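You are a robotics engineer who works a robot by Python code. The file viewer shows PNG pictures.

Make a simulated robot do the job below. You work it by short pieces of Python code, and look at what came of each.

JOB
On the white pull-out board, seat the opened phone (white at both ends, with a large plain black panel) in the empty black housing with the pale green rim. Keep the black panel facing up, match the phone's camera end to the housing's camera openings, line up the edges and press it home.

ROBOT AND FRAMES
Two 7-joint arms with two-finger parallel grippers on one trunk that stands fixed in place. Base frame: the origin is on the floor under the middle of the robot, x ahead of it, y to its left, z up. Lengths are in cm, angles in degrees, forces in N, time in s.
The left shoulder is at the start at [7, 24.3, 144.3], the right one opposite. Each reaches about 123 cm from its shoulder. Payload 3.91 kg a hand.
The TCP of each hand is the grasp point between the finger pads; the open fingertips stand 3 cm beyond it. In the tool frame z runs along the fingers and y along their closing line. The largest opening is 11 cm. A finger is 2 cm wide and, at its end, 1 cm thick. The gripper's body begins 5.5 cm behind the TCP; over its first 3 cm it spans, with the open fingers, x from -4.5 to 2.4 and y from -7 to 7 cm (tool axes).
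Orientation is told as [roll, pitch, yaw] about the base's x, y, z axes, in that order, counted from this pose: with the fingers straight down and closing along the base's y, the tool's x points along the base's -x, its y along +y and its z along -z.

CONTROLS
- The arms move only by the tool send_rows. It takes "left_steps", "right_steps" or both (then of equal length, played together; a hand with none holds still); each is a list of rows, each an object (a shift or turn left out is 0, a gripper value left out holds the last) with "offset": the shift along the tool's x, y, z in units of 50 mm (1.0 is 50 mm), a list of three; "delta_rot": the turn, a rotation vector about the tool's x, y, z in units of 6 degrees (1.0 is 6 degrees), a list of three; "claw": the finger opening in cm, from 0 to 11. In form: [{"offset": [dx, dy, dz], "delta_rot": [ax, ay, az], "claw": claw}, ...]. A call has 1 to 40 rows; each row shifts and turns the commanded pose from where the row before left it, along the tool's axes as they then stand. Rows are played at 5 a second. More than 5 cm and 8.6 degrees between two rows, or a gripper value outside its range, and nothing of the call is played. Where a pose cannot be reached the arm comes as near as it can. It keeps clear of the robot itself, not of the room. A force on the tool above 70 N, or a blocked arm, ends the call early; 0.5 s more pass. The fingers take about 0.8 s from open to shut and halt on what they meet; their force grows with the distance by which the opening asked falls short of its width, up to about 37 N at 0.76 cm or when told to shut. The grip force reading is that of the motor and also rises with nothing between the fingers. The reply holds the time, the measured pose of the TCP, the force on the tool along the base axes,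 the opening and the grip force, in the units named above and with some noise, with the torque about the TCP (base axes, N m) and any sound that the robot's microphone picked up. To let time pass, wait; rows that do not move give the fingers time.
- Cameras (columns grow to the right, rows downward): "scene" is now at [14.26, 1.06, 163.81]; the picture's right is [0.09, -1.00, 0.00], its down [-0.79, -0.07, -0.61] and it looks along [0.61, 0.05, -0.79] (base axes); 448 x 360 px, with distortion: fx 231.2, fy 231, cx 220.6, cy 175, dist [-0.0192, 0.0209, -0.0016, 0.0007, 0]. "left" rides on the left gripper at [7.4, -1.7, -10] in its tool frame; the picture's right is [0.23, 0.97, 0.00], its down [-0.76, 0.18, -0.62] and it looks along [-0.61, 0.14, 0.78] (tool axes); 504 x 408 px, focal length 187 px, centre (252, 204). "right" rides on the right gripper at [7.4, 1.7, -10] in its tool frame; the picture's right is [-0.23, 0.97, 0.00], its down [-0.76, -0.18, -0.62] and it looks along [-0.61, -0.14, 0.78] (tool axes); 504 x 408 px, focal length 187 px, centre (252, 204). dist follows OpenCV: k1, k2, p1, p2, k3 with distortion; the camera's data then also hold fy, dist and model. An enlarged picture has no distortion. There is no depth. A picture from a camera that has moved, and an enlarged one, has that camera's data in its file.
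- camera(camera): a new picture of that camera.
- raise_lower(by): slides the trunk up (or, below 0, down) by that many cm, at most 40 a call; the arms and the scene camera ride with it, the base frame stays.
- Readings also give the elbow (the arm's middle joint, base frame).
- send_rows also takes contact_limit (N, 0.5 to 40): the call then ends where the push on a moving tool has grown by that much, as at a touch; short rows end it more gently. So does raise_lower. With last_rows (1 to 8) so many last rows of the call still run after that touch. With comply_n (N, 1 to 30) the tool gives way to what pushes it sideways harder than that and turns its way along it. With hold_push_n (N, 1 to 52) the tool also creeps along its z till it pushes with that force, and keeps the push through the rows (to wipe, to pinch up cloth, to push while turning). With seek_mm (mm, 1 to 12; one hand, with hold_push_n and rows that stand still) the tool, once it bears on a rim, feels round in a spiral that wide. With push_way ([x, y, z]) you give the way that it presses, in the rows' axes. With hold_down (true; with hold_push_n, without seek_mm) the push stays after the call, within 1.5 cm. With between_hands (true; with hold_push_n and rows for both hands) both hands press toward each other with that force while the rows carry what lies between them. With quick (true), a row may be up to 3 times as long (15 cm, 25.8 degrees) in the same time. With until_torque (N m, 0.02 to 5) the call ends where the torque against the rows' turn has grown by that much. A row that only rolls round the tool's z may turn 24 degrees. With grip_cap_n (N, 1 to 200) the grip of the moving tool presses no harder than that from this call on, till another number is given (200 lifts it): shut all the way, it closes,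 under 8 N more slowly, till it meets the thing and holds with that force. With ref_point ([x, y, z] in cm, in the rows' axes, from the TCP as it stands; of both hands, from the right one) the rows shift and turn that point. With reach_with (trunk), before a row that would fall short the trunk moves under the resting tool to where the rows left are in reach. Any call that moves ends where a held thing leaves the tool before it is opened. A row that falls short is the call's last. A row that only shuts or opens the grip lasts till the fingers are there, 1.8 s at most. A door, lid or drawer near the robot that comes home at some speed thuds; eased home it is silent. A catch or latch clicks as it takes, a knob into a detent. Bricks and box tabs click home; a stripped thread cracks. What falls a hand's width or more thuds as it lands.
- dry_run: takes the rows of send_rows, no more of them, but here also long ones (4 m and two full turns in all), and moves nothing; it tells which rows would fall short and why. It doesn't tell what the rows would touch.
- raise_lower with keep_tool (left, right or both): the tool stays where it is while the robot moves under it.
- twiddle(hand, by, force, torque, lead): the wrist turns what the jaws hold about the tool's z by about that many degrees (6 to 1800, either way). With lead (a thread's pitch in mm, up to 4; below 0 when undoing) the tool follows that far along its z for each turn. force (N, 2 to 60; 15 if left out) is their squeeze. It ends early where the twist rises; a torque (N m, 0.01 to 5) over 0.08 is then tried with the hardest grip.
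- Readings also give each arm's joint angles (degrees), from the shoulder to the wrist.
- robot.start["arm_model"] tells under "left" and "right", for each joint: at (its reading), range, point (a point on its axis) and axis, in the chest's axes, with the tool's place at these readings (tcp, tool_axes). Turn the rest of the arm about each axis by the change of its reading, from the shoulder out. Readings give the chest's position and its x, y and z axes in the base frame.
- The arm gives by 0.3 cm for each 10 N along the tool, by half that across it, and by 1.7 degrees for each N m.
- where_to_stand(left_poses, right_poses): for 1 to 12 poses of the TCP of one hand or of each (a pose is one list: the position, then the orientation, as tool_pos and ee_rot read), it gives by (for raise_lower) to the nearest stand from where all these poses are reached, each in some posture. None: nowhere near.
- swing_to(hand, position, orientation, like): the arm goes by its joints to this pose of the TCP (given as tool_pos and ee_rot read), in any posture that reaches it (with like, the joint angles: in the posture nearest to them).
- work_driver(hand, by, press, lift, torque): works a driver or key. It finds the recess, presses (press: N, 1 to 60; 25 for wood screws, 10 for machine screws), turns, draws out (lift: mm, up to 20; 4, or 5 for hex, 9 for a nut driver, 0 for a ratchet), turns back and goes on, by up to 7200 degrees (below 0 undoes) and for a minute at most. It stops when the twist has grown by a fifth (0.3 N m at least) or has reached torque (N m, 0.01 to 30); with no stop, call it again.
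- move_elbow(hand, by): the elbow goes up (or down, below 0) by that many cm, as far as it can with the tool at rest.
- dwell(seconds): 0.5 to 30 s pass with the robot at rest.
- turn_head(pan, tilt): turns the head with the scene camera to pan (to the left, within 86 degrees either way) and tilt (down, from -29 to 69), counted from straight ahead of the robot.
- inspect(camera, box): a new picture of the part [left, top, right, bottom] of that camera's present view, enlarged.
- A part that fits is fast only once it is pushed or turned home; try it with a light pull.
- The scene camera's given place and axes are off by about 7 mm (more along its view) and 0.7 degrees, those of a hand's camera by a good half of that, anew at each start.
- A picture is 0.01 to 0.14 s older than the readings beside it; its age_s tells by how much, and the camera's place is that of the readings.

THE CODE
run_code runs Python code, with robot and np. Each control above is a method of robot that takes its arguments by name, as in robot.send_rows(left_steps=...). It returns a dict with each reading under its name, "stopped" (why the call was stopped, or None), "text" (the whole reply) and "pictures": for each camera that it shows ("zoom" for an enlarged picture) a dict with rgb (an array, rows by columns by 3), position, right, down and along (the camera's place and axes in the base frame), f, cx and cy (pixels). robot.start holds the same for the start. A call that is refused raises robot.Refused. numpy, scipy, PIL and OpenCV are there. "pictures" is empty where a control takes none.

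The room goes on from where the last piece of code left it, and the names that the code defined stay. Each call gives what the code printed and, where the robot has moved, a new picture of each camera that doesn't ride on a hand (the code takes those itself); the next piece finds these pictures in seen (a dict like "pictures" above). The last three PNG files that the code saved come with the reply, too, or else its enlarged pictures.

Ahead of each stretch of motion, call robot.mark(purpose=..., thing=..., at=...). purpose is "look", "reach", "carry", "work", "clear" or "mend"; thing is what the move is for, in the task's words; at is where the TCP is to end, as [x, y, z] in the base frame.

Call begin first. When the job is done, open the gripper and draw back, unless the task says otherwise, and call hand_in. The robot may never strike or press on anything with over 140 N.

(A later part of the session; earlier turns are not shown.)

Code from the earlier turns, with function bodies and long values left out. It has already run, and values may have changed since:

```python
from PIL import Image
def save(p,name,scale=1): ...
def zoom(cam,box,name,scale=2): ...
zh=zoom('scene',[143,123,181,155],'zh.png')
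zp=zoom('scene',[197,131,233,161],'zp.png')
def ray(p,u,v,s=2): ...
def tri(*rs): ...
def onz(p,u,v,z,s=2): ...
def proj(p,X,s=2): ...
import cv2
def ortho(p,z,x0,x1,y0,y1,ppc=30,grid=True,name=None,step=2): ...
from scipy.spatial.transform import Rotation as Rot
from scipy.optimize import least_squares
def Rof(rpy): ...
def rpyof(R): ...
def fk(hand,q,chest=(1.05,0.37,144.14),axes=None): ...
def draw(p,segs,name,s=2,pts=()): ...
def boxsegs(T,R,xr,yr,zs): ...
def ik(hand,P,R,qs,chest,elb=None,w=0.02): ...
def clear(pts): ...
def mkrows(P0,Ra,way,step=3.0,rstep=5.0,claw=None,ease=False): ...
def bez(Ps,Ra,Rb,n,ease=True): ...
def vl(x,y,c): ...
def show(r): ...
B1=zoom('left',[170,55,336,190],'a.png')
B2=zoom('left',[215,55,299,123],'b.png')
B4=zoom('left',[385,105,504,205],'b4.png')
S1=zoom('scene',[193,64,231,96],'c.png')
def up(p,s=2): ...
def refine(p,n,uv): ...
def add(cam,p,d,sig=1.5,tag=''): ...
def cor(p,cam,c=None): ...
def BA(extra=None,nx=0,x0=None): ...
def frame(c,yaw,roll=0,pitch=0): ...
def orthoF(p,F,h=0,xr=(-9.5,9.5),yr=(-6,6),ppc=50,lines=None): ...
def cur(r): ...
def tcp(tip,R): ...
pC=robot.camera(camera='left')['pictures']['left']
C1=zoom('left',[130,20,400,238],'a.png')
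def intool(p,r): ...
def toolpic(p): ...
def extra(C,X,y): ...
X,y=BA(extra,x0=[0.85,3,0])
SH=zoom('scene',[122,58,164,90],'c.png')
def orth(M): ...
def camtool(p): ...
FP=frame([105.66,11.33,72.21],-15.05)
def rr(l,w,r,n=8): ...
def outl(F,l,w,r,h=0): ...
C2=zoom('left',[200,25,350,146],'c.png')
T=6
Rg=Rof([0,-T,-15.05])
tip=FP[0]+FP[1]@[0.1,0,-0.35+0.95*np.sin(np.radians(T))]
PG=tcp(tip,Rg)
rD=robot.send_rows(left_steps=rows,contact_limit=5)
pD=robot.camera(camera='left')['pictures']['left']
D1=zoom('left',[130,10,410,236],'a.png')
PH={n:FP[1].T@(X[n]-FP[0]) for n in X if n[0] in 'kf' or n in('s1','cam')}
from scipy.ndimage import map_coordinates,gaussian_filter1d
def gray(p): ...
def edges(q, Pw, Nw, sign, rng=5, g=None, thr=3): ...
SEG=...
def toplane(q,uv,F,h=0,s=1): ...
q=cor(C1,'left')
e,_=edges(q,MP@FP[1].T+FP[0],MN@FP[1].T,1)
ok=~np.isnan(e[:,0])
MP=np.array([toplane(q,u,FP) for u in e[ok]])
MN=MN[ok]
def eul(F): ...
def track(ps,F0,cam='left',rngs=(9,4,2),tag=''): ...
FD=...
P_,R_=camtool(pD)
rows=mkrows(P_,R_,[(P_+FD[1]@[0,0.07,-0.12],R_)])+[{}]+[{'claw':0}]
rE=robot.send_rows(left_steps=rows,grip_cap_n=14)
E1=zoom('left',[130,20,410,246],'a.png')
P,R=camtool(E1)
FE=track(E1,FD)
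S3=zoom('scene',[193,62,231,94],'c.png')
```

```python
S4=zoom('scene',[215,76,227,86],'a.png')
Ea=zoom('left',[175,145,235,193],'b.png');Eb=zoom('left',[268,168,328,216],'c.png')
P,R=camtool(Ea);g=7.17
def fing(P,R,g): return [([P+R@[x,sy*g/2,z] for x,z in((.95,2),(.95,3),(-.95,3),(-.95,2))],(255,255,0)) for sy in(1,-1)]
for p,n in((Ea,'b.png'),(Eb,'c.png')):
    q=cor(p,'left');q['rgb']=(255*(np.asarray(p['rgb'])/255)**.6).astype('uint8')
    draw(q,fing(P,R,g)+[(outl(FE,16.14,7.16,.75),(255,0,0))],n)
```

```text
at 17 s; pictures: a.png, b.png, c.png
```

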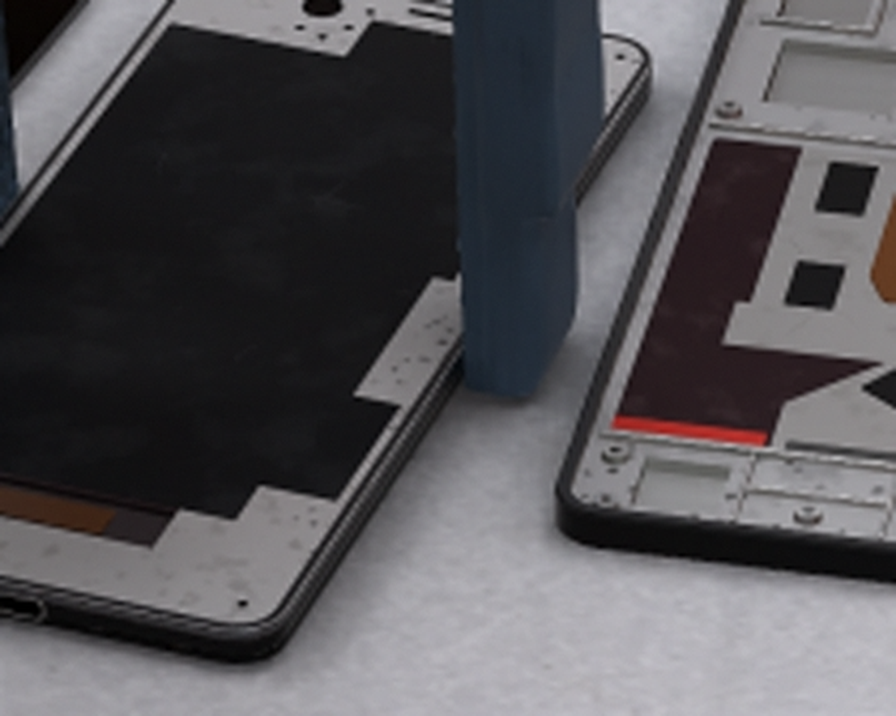

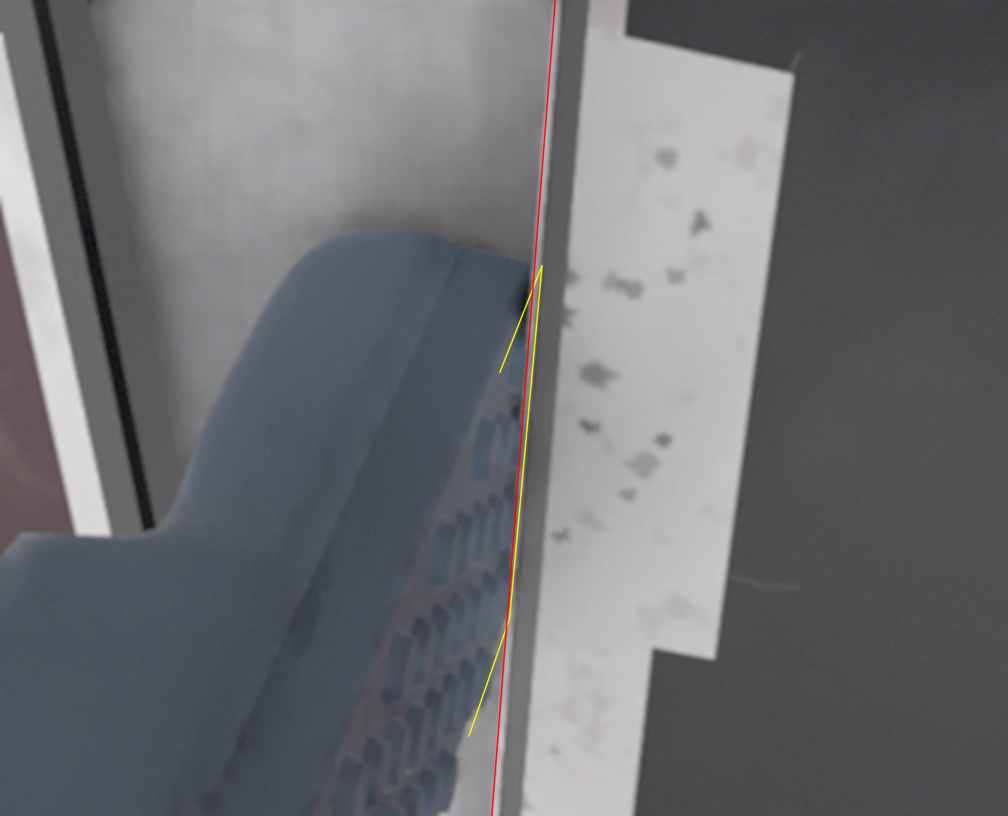

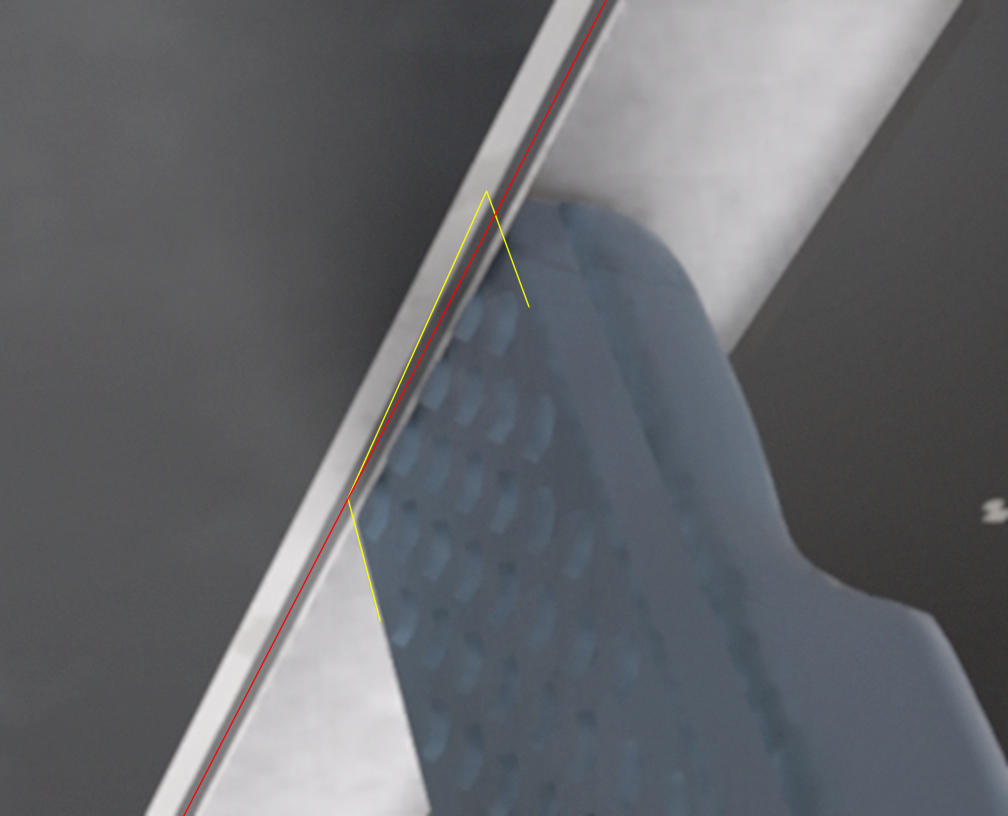

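```python
FS=track(S3,FE,'scene')
Pr=FS[0]+FS[1]@FE[1].T@(P-FE[0]);Rr=FS[1]@FE[1].T@R
q=cor(S4,'scene');q['rgb']=(255*(np.asarray(S4['rgb'])/255)**.6).astype('uint8')
FS2=(FS[0]+FS[1]@[0,.04,0],FS[1])
draw(q,fing(Pr,Rr,g)+[(outl(FS2,16.14,7.26,.75),(255,0,0)),(outl(FS2,16.14,7.26,.75,-.5),(0,255,0))],'a.png',s=6)
im=Image.open('a.png').crop((1000,700,1900,1400));
im2=Image.fromarray(up(q,6)).crop((1000,700,1900,1400))
Image.fromarray(np.vstack([np.array(im),np.array(im2)])).save('a.png')
S5=zoom('scene',[199,83,215,93],'b.png')
q=dict(S5);q['rgb']=(255*(np.asarray(S5['rgb'])/255)**.5).astype('uint8');save(q,'b.png',3)
```

```text
phone [105.284  11.298  72.438] [ -0.015  -0.124 -14.743] n 63 med 0.09
at 17 s; pictures: a.png, b.png
```

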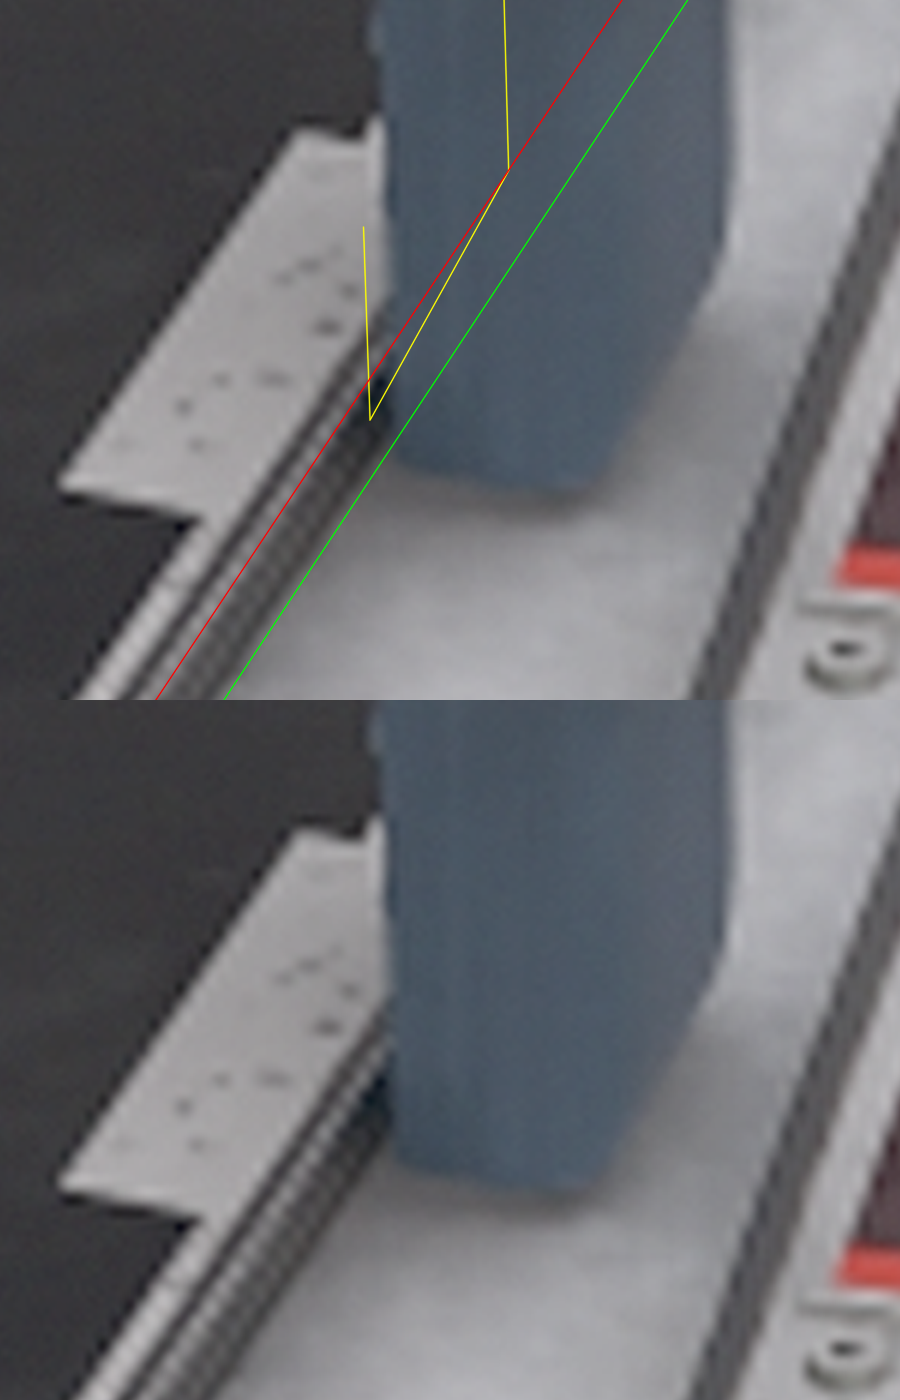

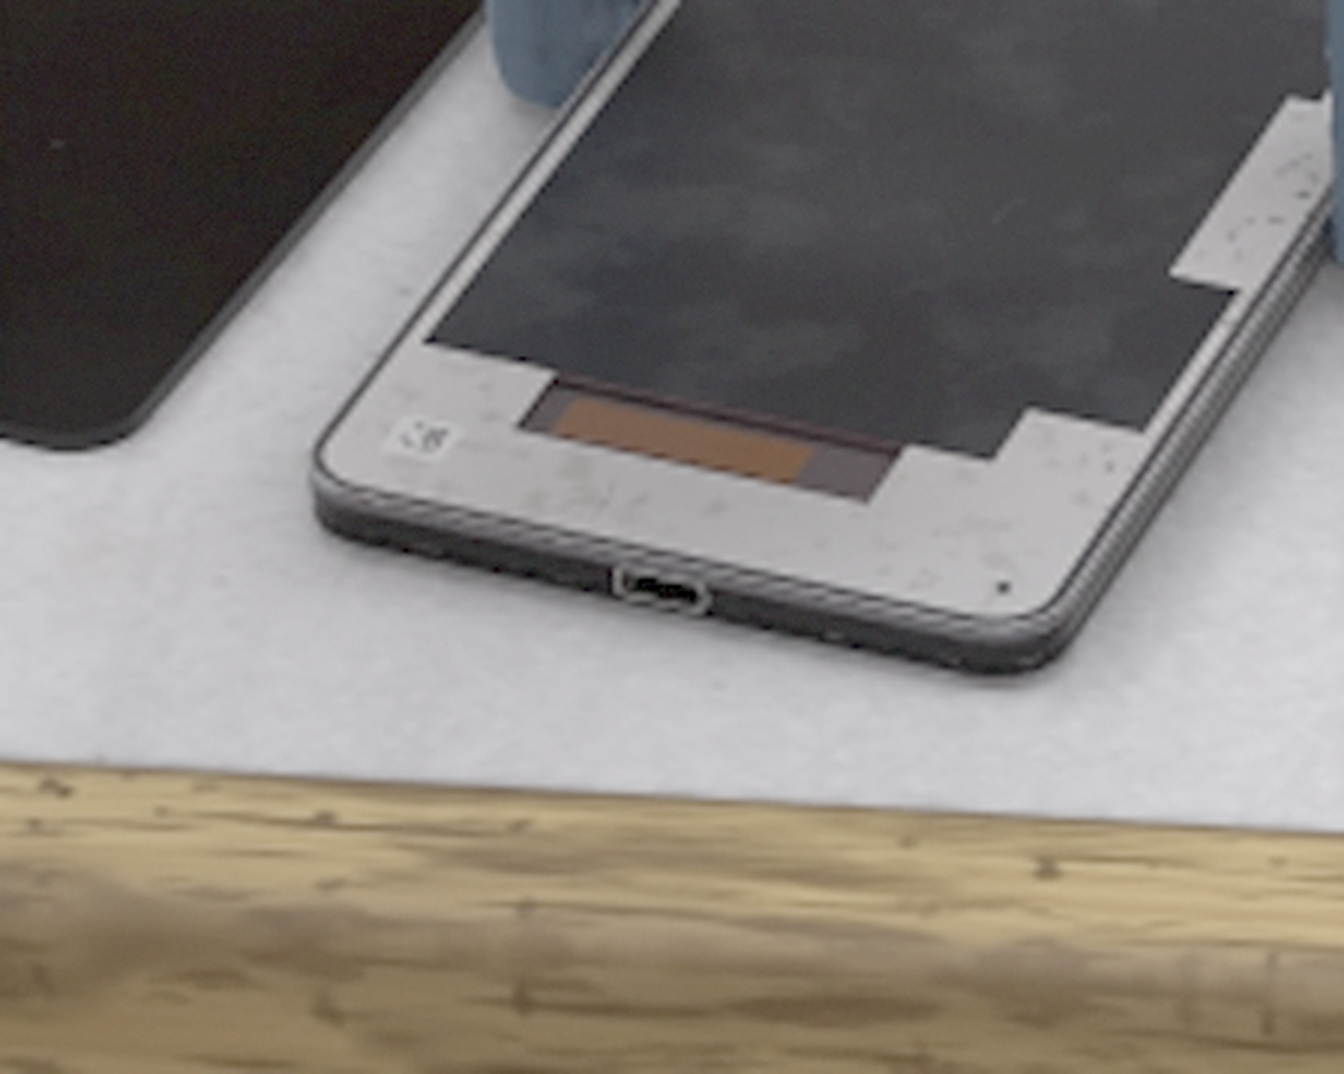

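```python
P_,R_=camtool(E1)
Rh=Rof([0,-8.5,-12.6])
FH=frame([107.72,41.9,72.5],-12.6)
PF=tcp(FH[0]+FH[1]@[-0.3,-13,2.5],Rh)
way=bez([P_,P_+[0,0,3.2],P_+[-.3,2,4.2],PF],R_,Rh,14)
rows=mkrows(P_,R_,way)
robot.mark(purpose='carry',thing='opened phone',at=tcp(FH[0]+[0,0,.1],Rh).tolist())
rF=robot.send_rows(left_steps=rows); show(rF);print(PF)
pF=robot.camera(camera='left')['pictures']['left'];save(pF,'a.png',2)
F1=zoom('left',[130,20,410,246],'x.png')
F2=zoom('left',[300,70,504,260],'b.png')
P,R=camtool(F1);print(P,rpyof(R))
def rel(F,P,R): return R.T@(F[0]-P),R.T@F[1]
def absF(G,P,R): return P+R@G[0],R@G[1]
GE=rel(FE,*camtool(E1))
FF_=track(F1,absF(GE,P,R));GF=rel(FF_,P,R);print(GE[0],GF[0],Rot.from_matrix(GE[1].T@GF[1]).as_rotvec(degrees=True))
save(pF,'a.png',2);save(F2,'b.png',2)
```

```text
None | {'clock': 20.3, 'left_tool_pos': [104.03, 29.24, 77.84], 'left_ee_rot': [0.0, -8.5, -12.7], 'left_contact_force': [0.7, 0.3, -0.7], 'left_torque': [-0.01, -0.01, -0.03], 'left_finger_gap': 7.17, 'left_grip_force': 10.7, 'left_joint angles': [60.0, 17.4, -25.7, 60.5, 33.3, -103.9, 0.4], 'left_elbow': [53.86, 39.02, 81.24], 'right_tool_pos': [87.49, -14.56, 55.89], "left joints allow a turn about the tool's z of": [180.0, -210.0], 'chest position': [1.23, 0.08, 104.21]}
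[104.159  29.375  77.967]
[104.075  29.418  77.767] [ -0.026  -8.379 -12.83 ]
 phone [104.373  29.34   74.926] [  0.015  -2.582 -13.034] n 82 med 0.01
[ 0.109 -0.008  2.856] [ 0.109 -0.008  2.857] [-0.035 -0.014 -0.004]
at 20 s; pictures: scene, x.png, a.png, b.png
```

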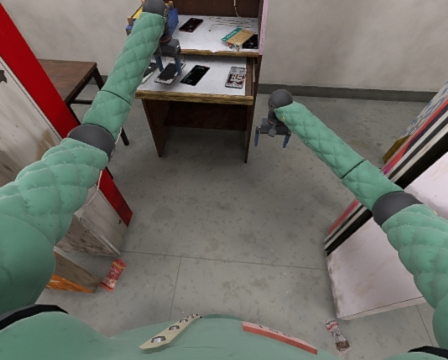

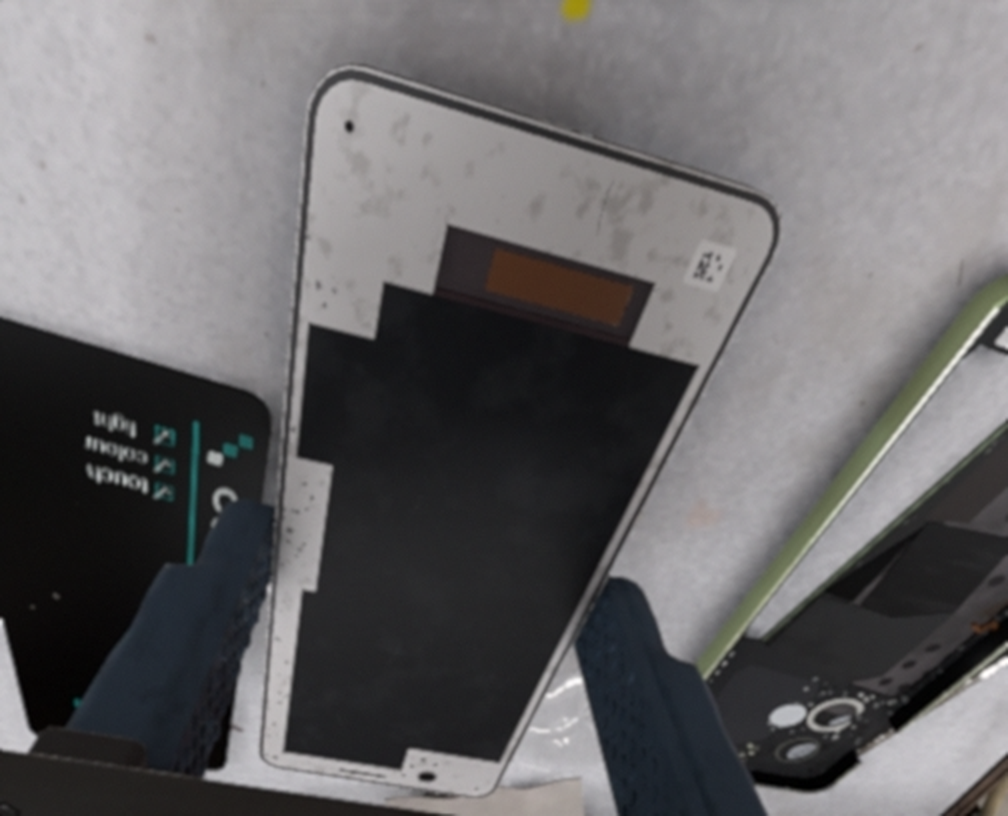

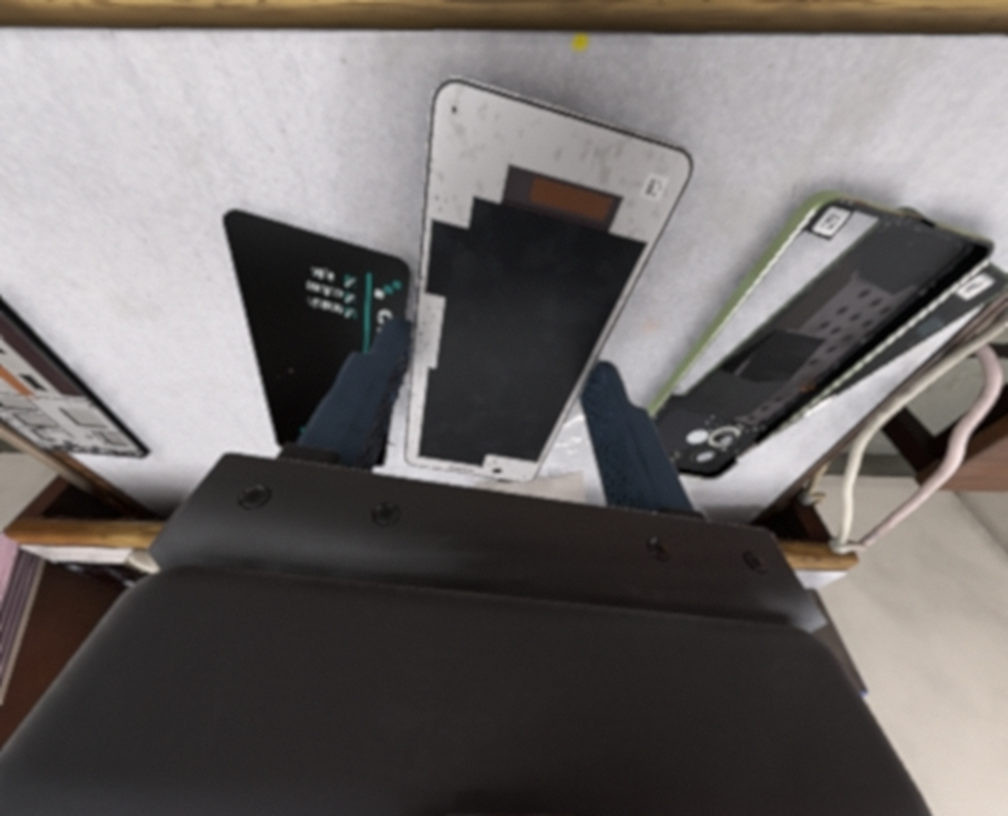

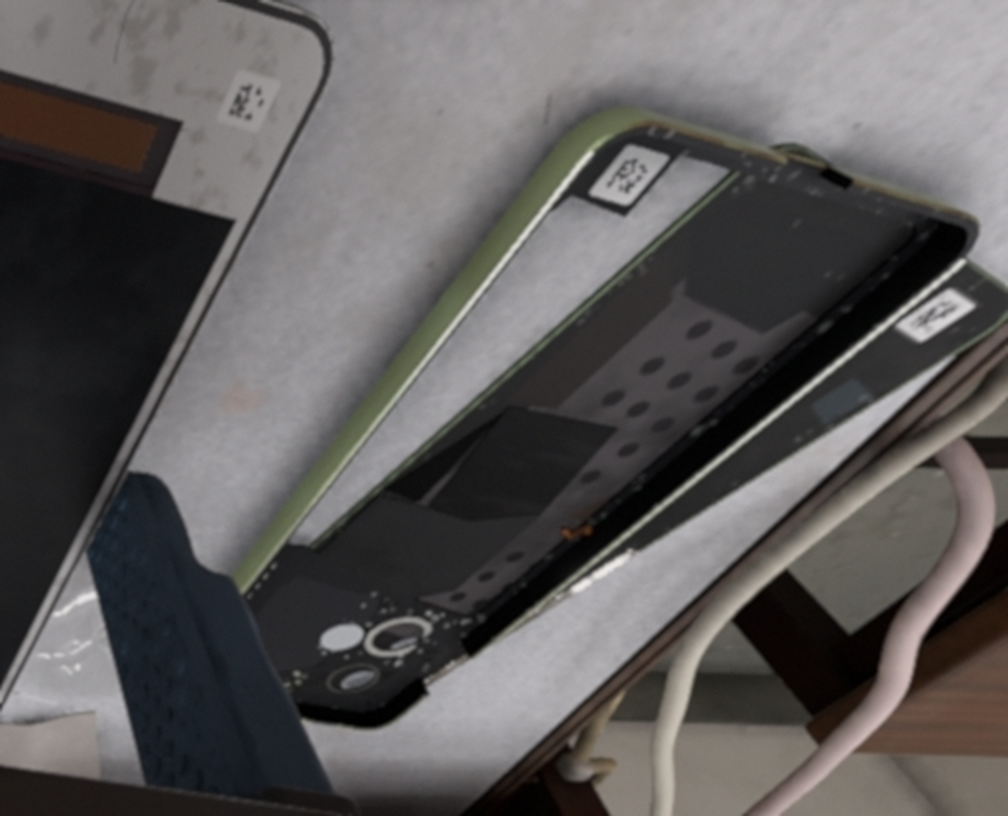

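```python
F3=zoom('left',[390,85,504,177],'a.png')
F4=zoom('left',[315,165,415,246],'b.png')
F5=zoom('left',[345,125,455,214],'x.png')
FH=frame([107.72,41.9,72.55],-12.6)
L2=((-8.1,0,8.1),(-3.65,0,3.65))
kw=dict(lines=L2,yr=(-5,5),xr=(-9.2,9.2),ppc=55)
def gam(im,g=.65): return (255*(np.asarray(im)/255)**g).astype('uint8')
Image.fromarray(gam(up(F3))).save('a.png');Image.fromarray(gam(up(F4))).save('b.png')
Image.fromarray(gam(np.hstack([orthoF(cor(F2,'left'),FH,**kw),orthoF(cor(B4,'left'),FH,**kw)]))).save('c.png')
```

```text
at 20 s; pictures: a.png, b.png, c.png
```

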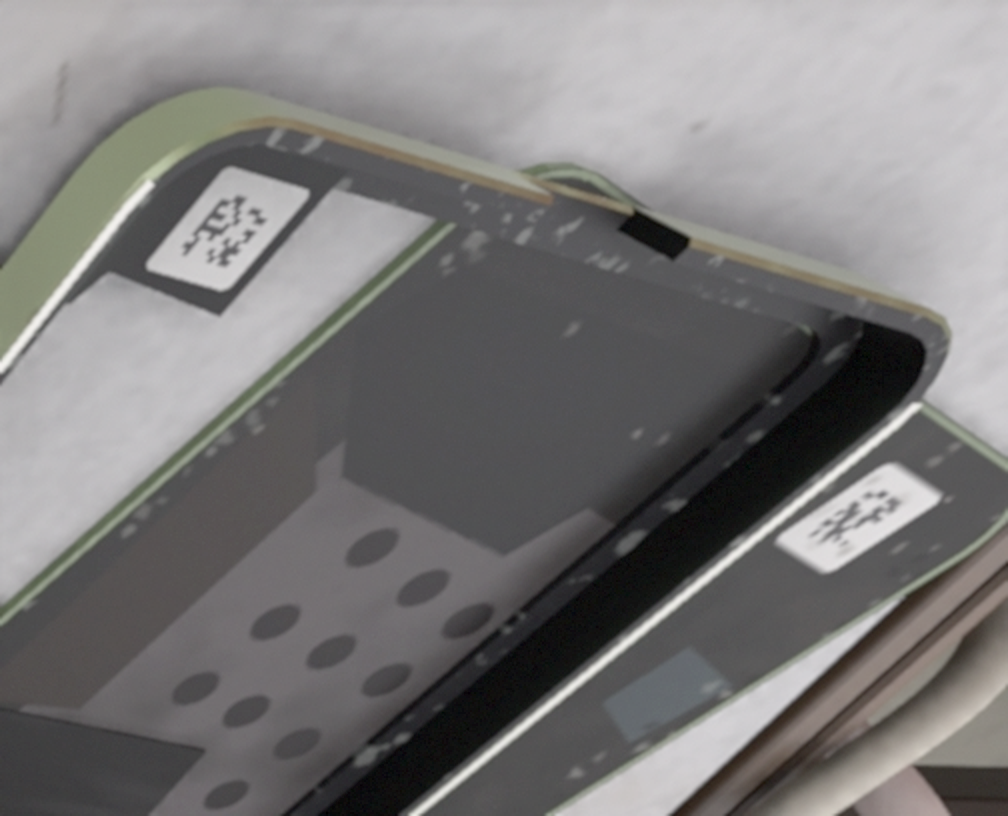

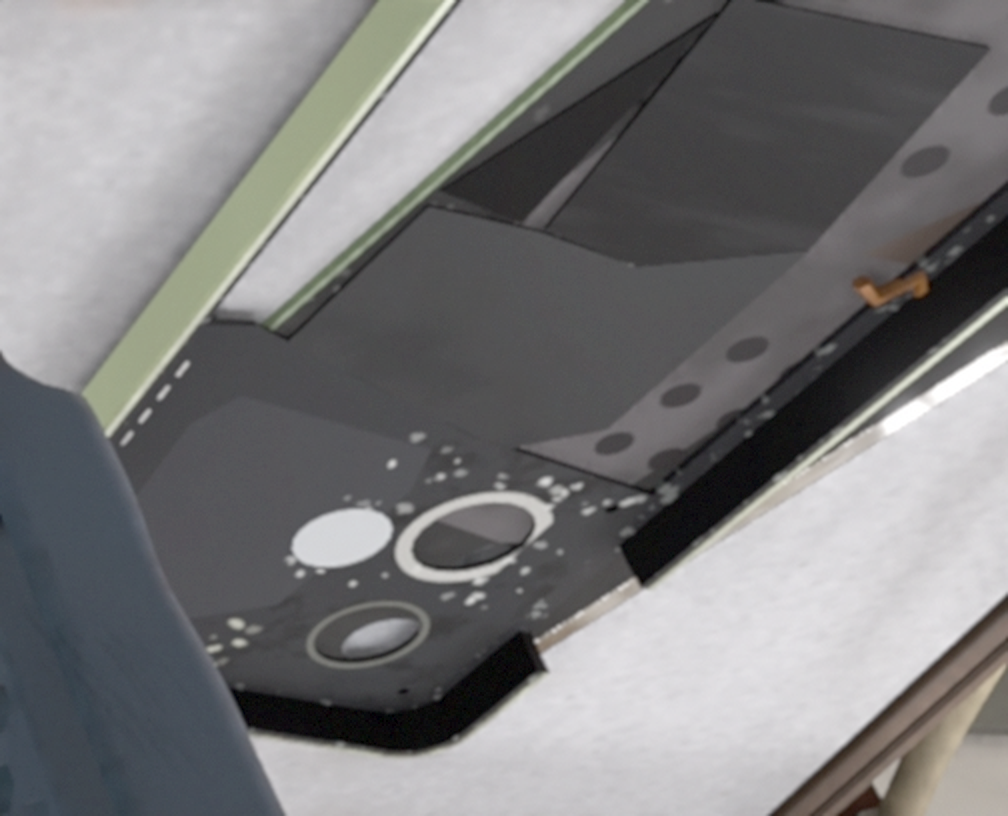

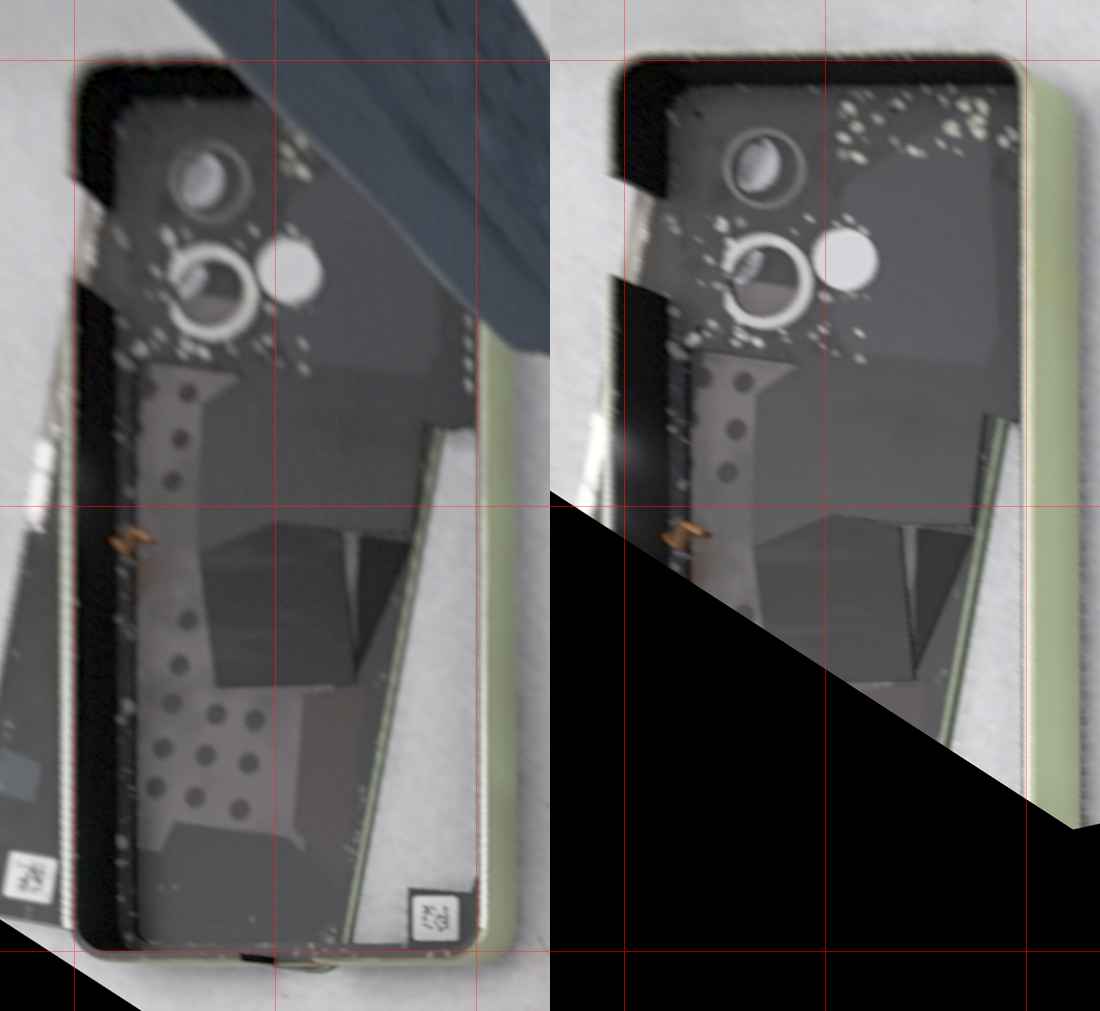

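```python
def strip(p,cam,F,axis,c0,span,h=0,half=.6,ppc=200,H=44):
    q=cor(p,cam);s=np.linspace(c0-half,c0+half,int(2*half*ppc));t=np.linspace(*span,H*6)
    Sg,Tg=np.meshgrid(s,t);Pp=np.stack([Tg,Sg,0*Sg+h] if axis=='y' else [Sg,Tg,0*Sg+h],-1)@F[1].T+F[0]
    uv=proj(q,Pp,1).astype('float32');im=cv2.remap(np.asarray(p['rgb']).astype('uint8'),uv[...,0],uv[...,1],cv2.INTER_CUBIC).astype(float)
    im=gaussian_filter1d(im,14,axis=0)[::6];im=gam(im)
    bar=np.full((26,im.shape[1],3),255,'uint8')
    for v in np.arange(np.ceil((c0-half)*10),(c0+half)*10):
        u=int(round((v/10-c0+half)*ppc));cv2.line(bar,(u,0),(u,6),(255,0,0),1)
        if v%2==0: cv2.putText(bar,'%.1f'%abs(v/10),(u-11,19),0,.36,(0,0,0),1)
    return np.vstack([im,bar])
def sheet(items,name):
    rows=[]
    for tag,p,cam,F,sp in items:
        ims=[strip(p,cam,F,a,c,s) for (a,c),s in zip((('y',3.7),('y',-3.7),('x',-8.15),('x',8.15)),sp)]
        lab=np.full((ims[0].shape[0],60,3),255,'uint8');cv2.putText(lab,tag,(2,30),0,.5,(0,0,0),1)
        rows.append(np.hstack([lab]+[np.pad(i,((0,0),(4,4),(0,0)),constant_values=255) for i in ims]))
    Image.fromarray(np.vstack(rows)).save(name)
spH=[(-6.5,-1),(-6,0),(-2.8,-1),(1,2.8)];spP=[(-6,-2),(-7,-5),(-2.5,-1),(-2.5,2.5)]
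sheet([('F2',F2,'left',FH,spH),('F3',F3,'left',FH,[(-7,-4),(-6.7,-5.3),(-2.8,-1),(1,2)]),('F4',F4,'left',FH,[(0,2),(-2,1),(1,2),(1,2.8)]),('F5',F5,'left',FH,[(-3,0),(-5,1),(1,2),(1,2.8)]),('B4',B4,'left',FH,[(0,2),(-4,1),(1,2),(-2.5,2.5)]),('zh',zh,'scene',FH,spH),('SH',SH,'scene',FH,spH),
 ('pB1',B1,'left',FP,spP),('pB2',B2,'left',FP,spP),('pC1',C1,'left',FP,spP),('pC2',C2,'left',FP,spP),('pzp',zp,'scene',FP,spP),('pS1',S1,'scene',FP,spP)],'a.png')
```

```text
at 20 s; pictures: a.png
```

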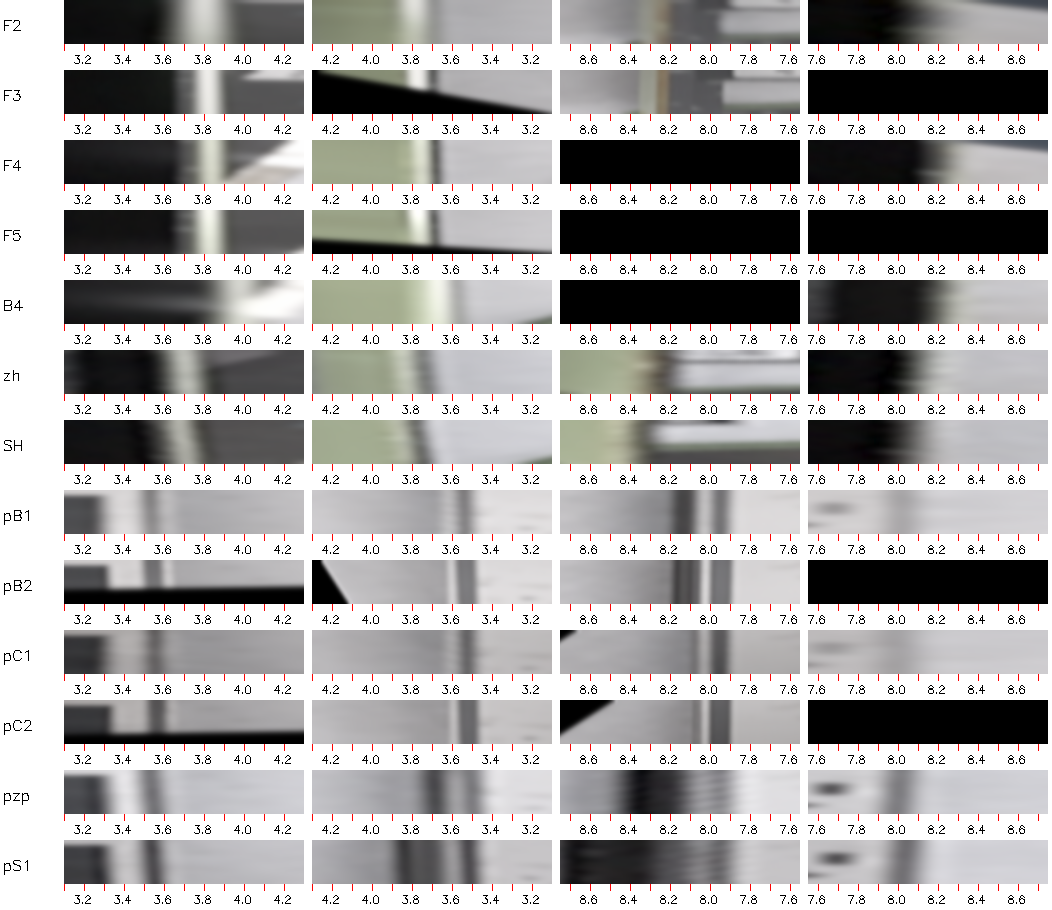

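```python
CP=np.array([0.04,0.027,0])
def tool_for(center,Rph,G):
    R=Rph@G[1].T; return np.array(center)-Rph@CP-R@G[0],R
FH=frame([107.66,41.85,72.63],-12.5)
Rph=FH[1]@Rot.from_euler('y',-2.6,degrees=True).as_matrix()
Pt,Rt=tool_for(FH[0]+FH[1]@[0.25,0.35,1.35],Rph,GF)
P_,R_=camtool(F1)
rows=mkrows(P_,R_,bez([P_,Pt+[0,0,1.2],Pt],R_,Rt,10))+[{},{}]
robot.mark(purpose='carry',thing='opened phone',at=(Pt-[0,0,.7]).tolist())
rG=robot.send_rows(left_steps=rows); show(rG);print(Pt,rpyof(Rt))
G1=zoom('left',[130,20,410,246],'a.png')
G2=zoom('left',[195,22,305,111],'b.png')
G3=zoom('left',[275,40,400,141],'c.png')
G4=zoom('left',[160,90,270,179],'x.png')
G5=zoom('left',[160,175,244,243],'y.png')
P,R=camtool(G1);print(P,rpyof(R))
FG=track(G1,absF(GF,P,R));GG=rel(FG,P,R);print(GG[0],Rot.from_matrix(GE[1].T@GG[1]).as_rotvec(degrees=True))
for p,n in((G1,'a.png'),(G2,'b.png'),(G3,'c.png')): Image.fromarray(gam(up(p))).save(n)
```

```text
None | {'clock': 24.2, 'left_tool_pos': [107.51, 42.15, 76.83], 'left_ee_rot': [-0.1, -8.6, -12.1], 'left_contact_force': [0.7, -0.1, -0.7], 'left_mean force': [-0.03, -0.21, -0.74], 'left_torque': [-0.02, 0.01, 0.0], 'left_finger_gap': 7.17, 'left_grip_force': 11.2, 'left_joint angles': [65.3, 20.9, -24.3, 45.8, 33.6, -97.0, -10.1], 'left_elbow': [54.64, 41.97, 86.33], 'right_tool_pos': [87.49, -14.55, 55.91], "left joints allow a turn about the tool's z of": [170.0, -200.0], 'chest position': [1.19, 0.05, 104.38]}
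[107.635  42.196  76.82 ] [ -0.041  -8.396 -12.295]
[107.627  42.176  76.727] [ -0.143  -8.529 -12.049]
 phone [107.934  42.095  73.886] [ -0.083  -2.726 -12.267] n 82 med 0.01
[ 0.108 -0.008  2.857] [-0.019 -0.007 -0.007]
at 24 s; pictures: scene, a.png, b.png, c.png
```

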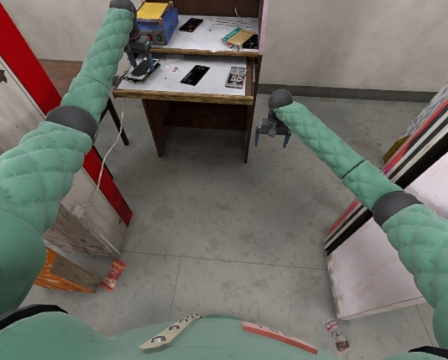

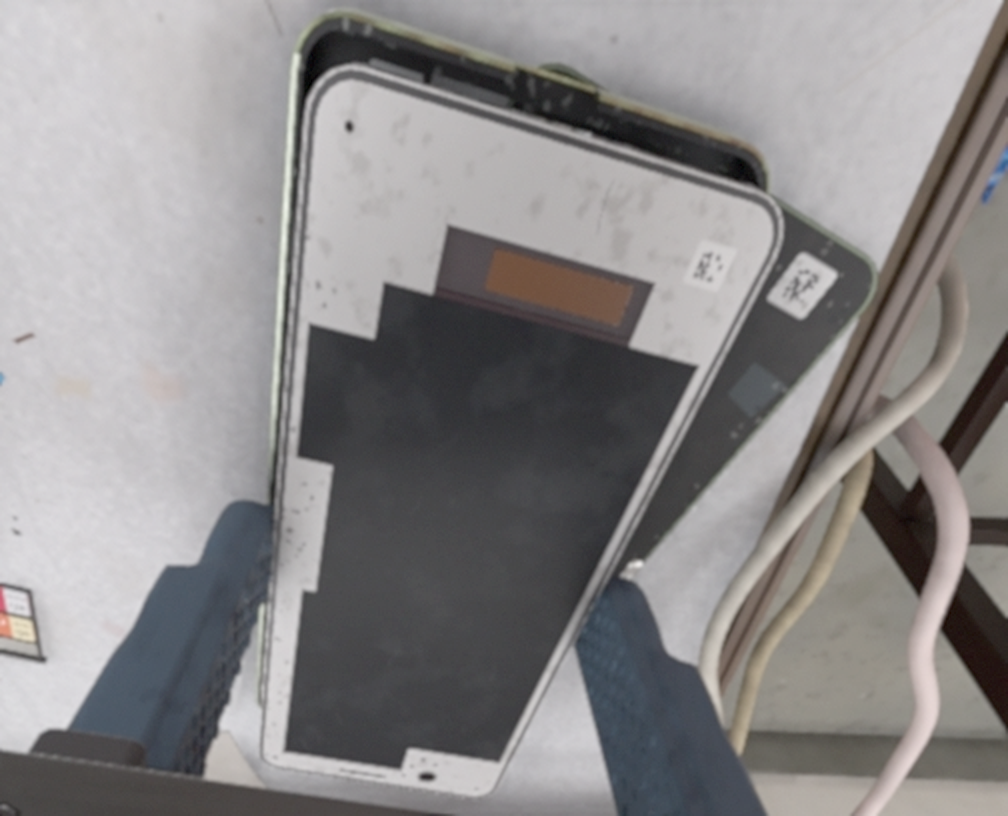

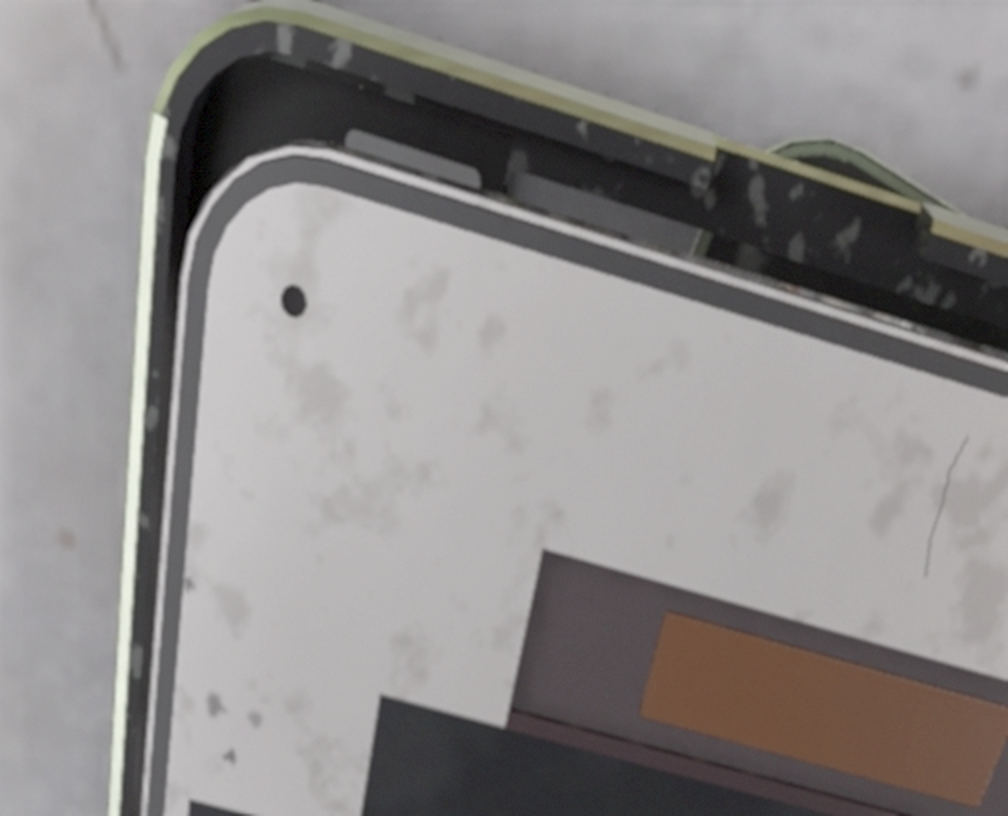

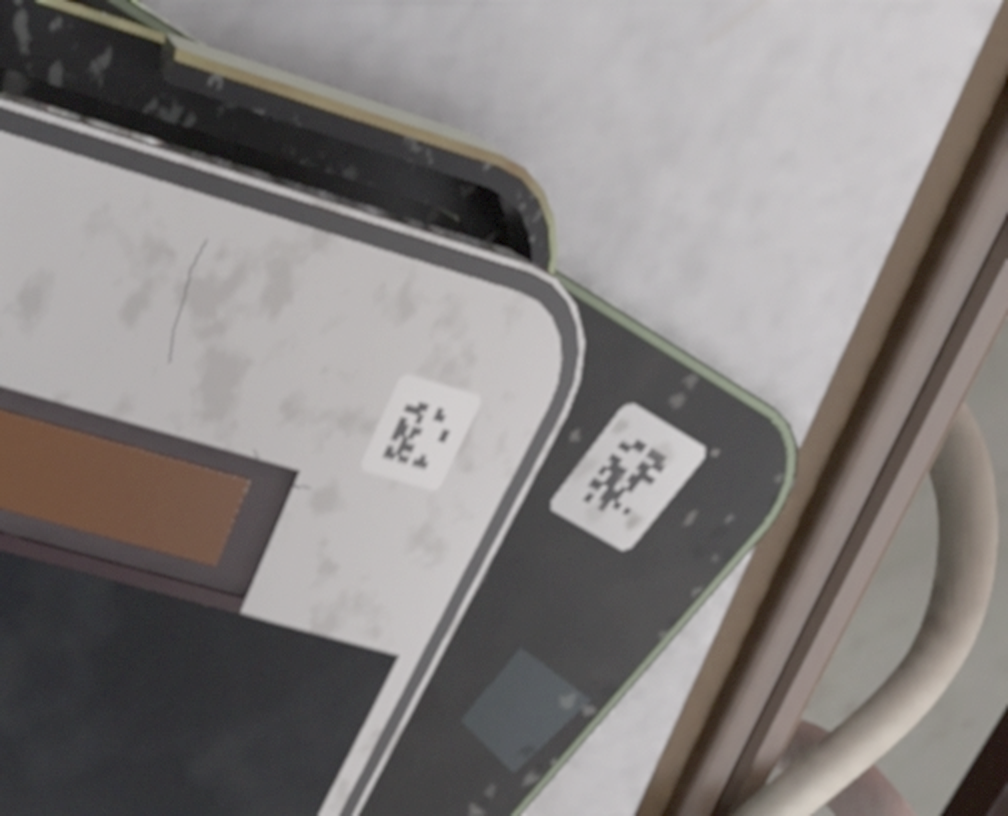

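```python
cF3,cG2,cG3=cor(F3,'left'),cor(G2,'left'),cor(G3,'left')
for n,a,b in [('brightend',(150,183),(cG2,159,115)),('speck1',(275,137),(cG2,285,40)),('speck2',(311,146),(cG2,341,53)),('notchR',(549,203),(cG2,715,161)),('notchL',(688,248),(cG2,931,233)),('board spot',(697,127),(cG2,967,77)),('qr',(859,517),(cG3,629,477)),('scr',(60,92),(cG2,105,35))]:
    x,e=tri(ray(cF3,*a),ray(*b));print(n,x,e,FH[1].T@(x-FH[0]))
L2=((-8.1,),(-3.65,0,3.65))
kw=dict(lines=L2,yr=(-4.3,4.3),xr=(-8.8,-6),ppc=130)
o=[orthoF(cF3,FH,**kw),np.maximum(orthoF(cG2,FH,**kw),0),orthoF(cG3,FH,**kw)]
Image.fromarray(gam(np.vstack(o))).save('a.png')
rows_=[]
for tag,p,sp in [('G2',G2,(-7,-6)),('G2',G2,(-5,-4)),('G4',G4,(-3,-2)),('G4',G4,(-1,0)),('G5',G5,(3.5,4.5)),('G5',G5,(6,7)),('F3',F3,(-7,-6)),('F5',F5,(-3,-2)),('F4',F4,(1,2))]:
    rows_.append(strip(p,'left',FH,'y',-3.7,sp,half=.4,ppc=400))
Image.fromarray(np.hstack([np.vstack(rows_[i:i+3]) for i in(0,3,6)])).save('b.png')
SG=zoom('scene',[122,58,164,90],'c.png')
```

```text
brightend [99.45  39.912 72.546] [0.0, 0.0] [-7.596 -3.669 -0.084]
speck1 [99.121 40.647 72.539] [0.01, 0.01] [-8.076 -3.023 -0.091]
speck2 [99.171 40.95  72.548] [0.0, 0.0] [-8.093 -2.716 -0.082]
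notchR [99.562 43.044 72.532] [0.01, 0.01] [-8.165 -0.587 -0.098]
notchL [99.845 44.308 72.594] [0.0, 0.0] [-8.161  0.708 -0.036]
board spot [99.251 44.514 71.735] [0.0, 0.0] [-8.787  0.781 -0.895]
qr [102.445  48.585  71.9  ] [0.0, 0.0] [-6.549  5.447 -0.73 ]
scr [99.153 39.48  71.612] [0.04, 0.04] [-7.792 -4.155 -1.018]
at 24 s; pictures: a.png, b.png, c.png
```

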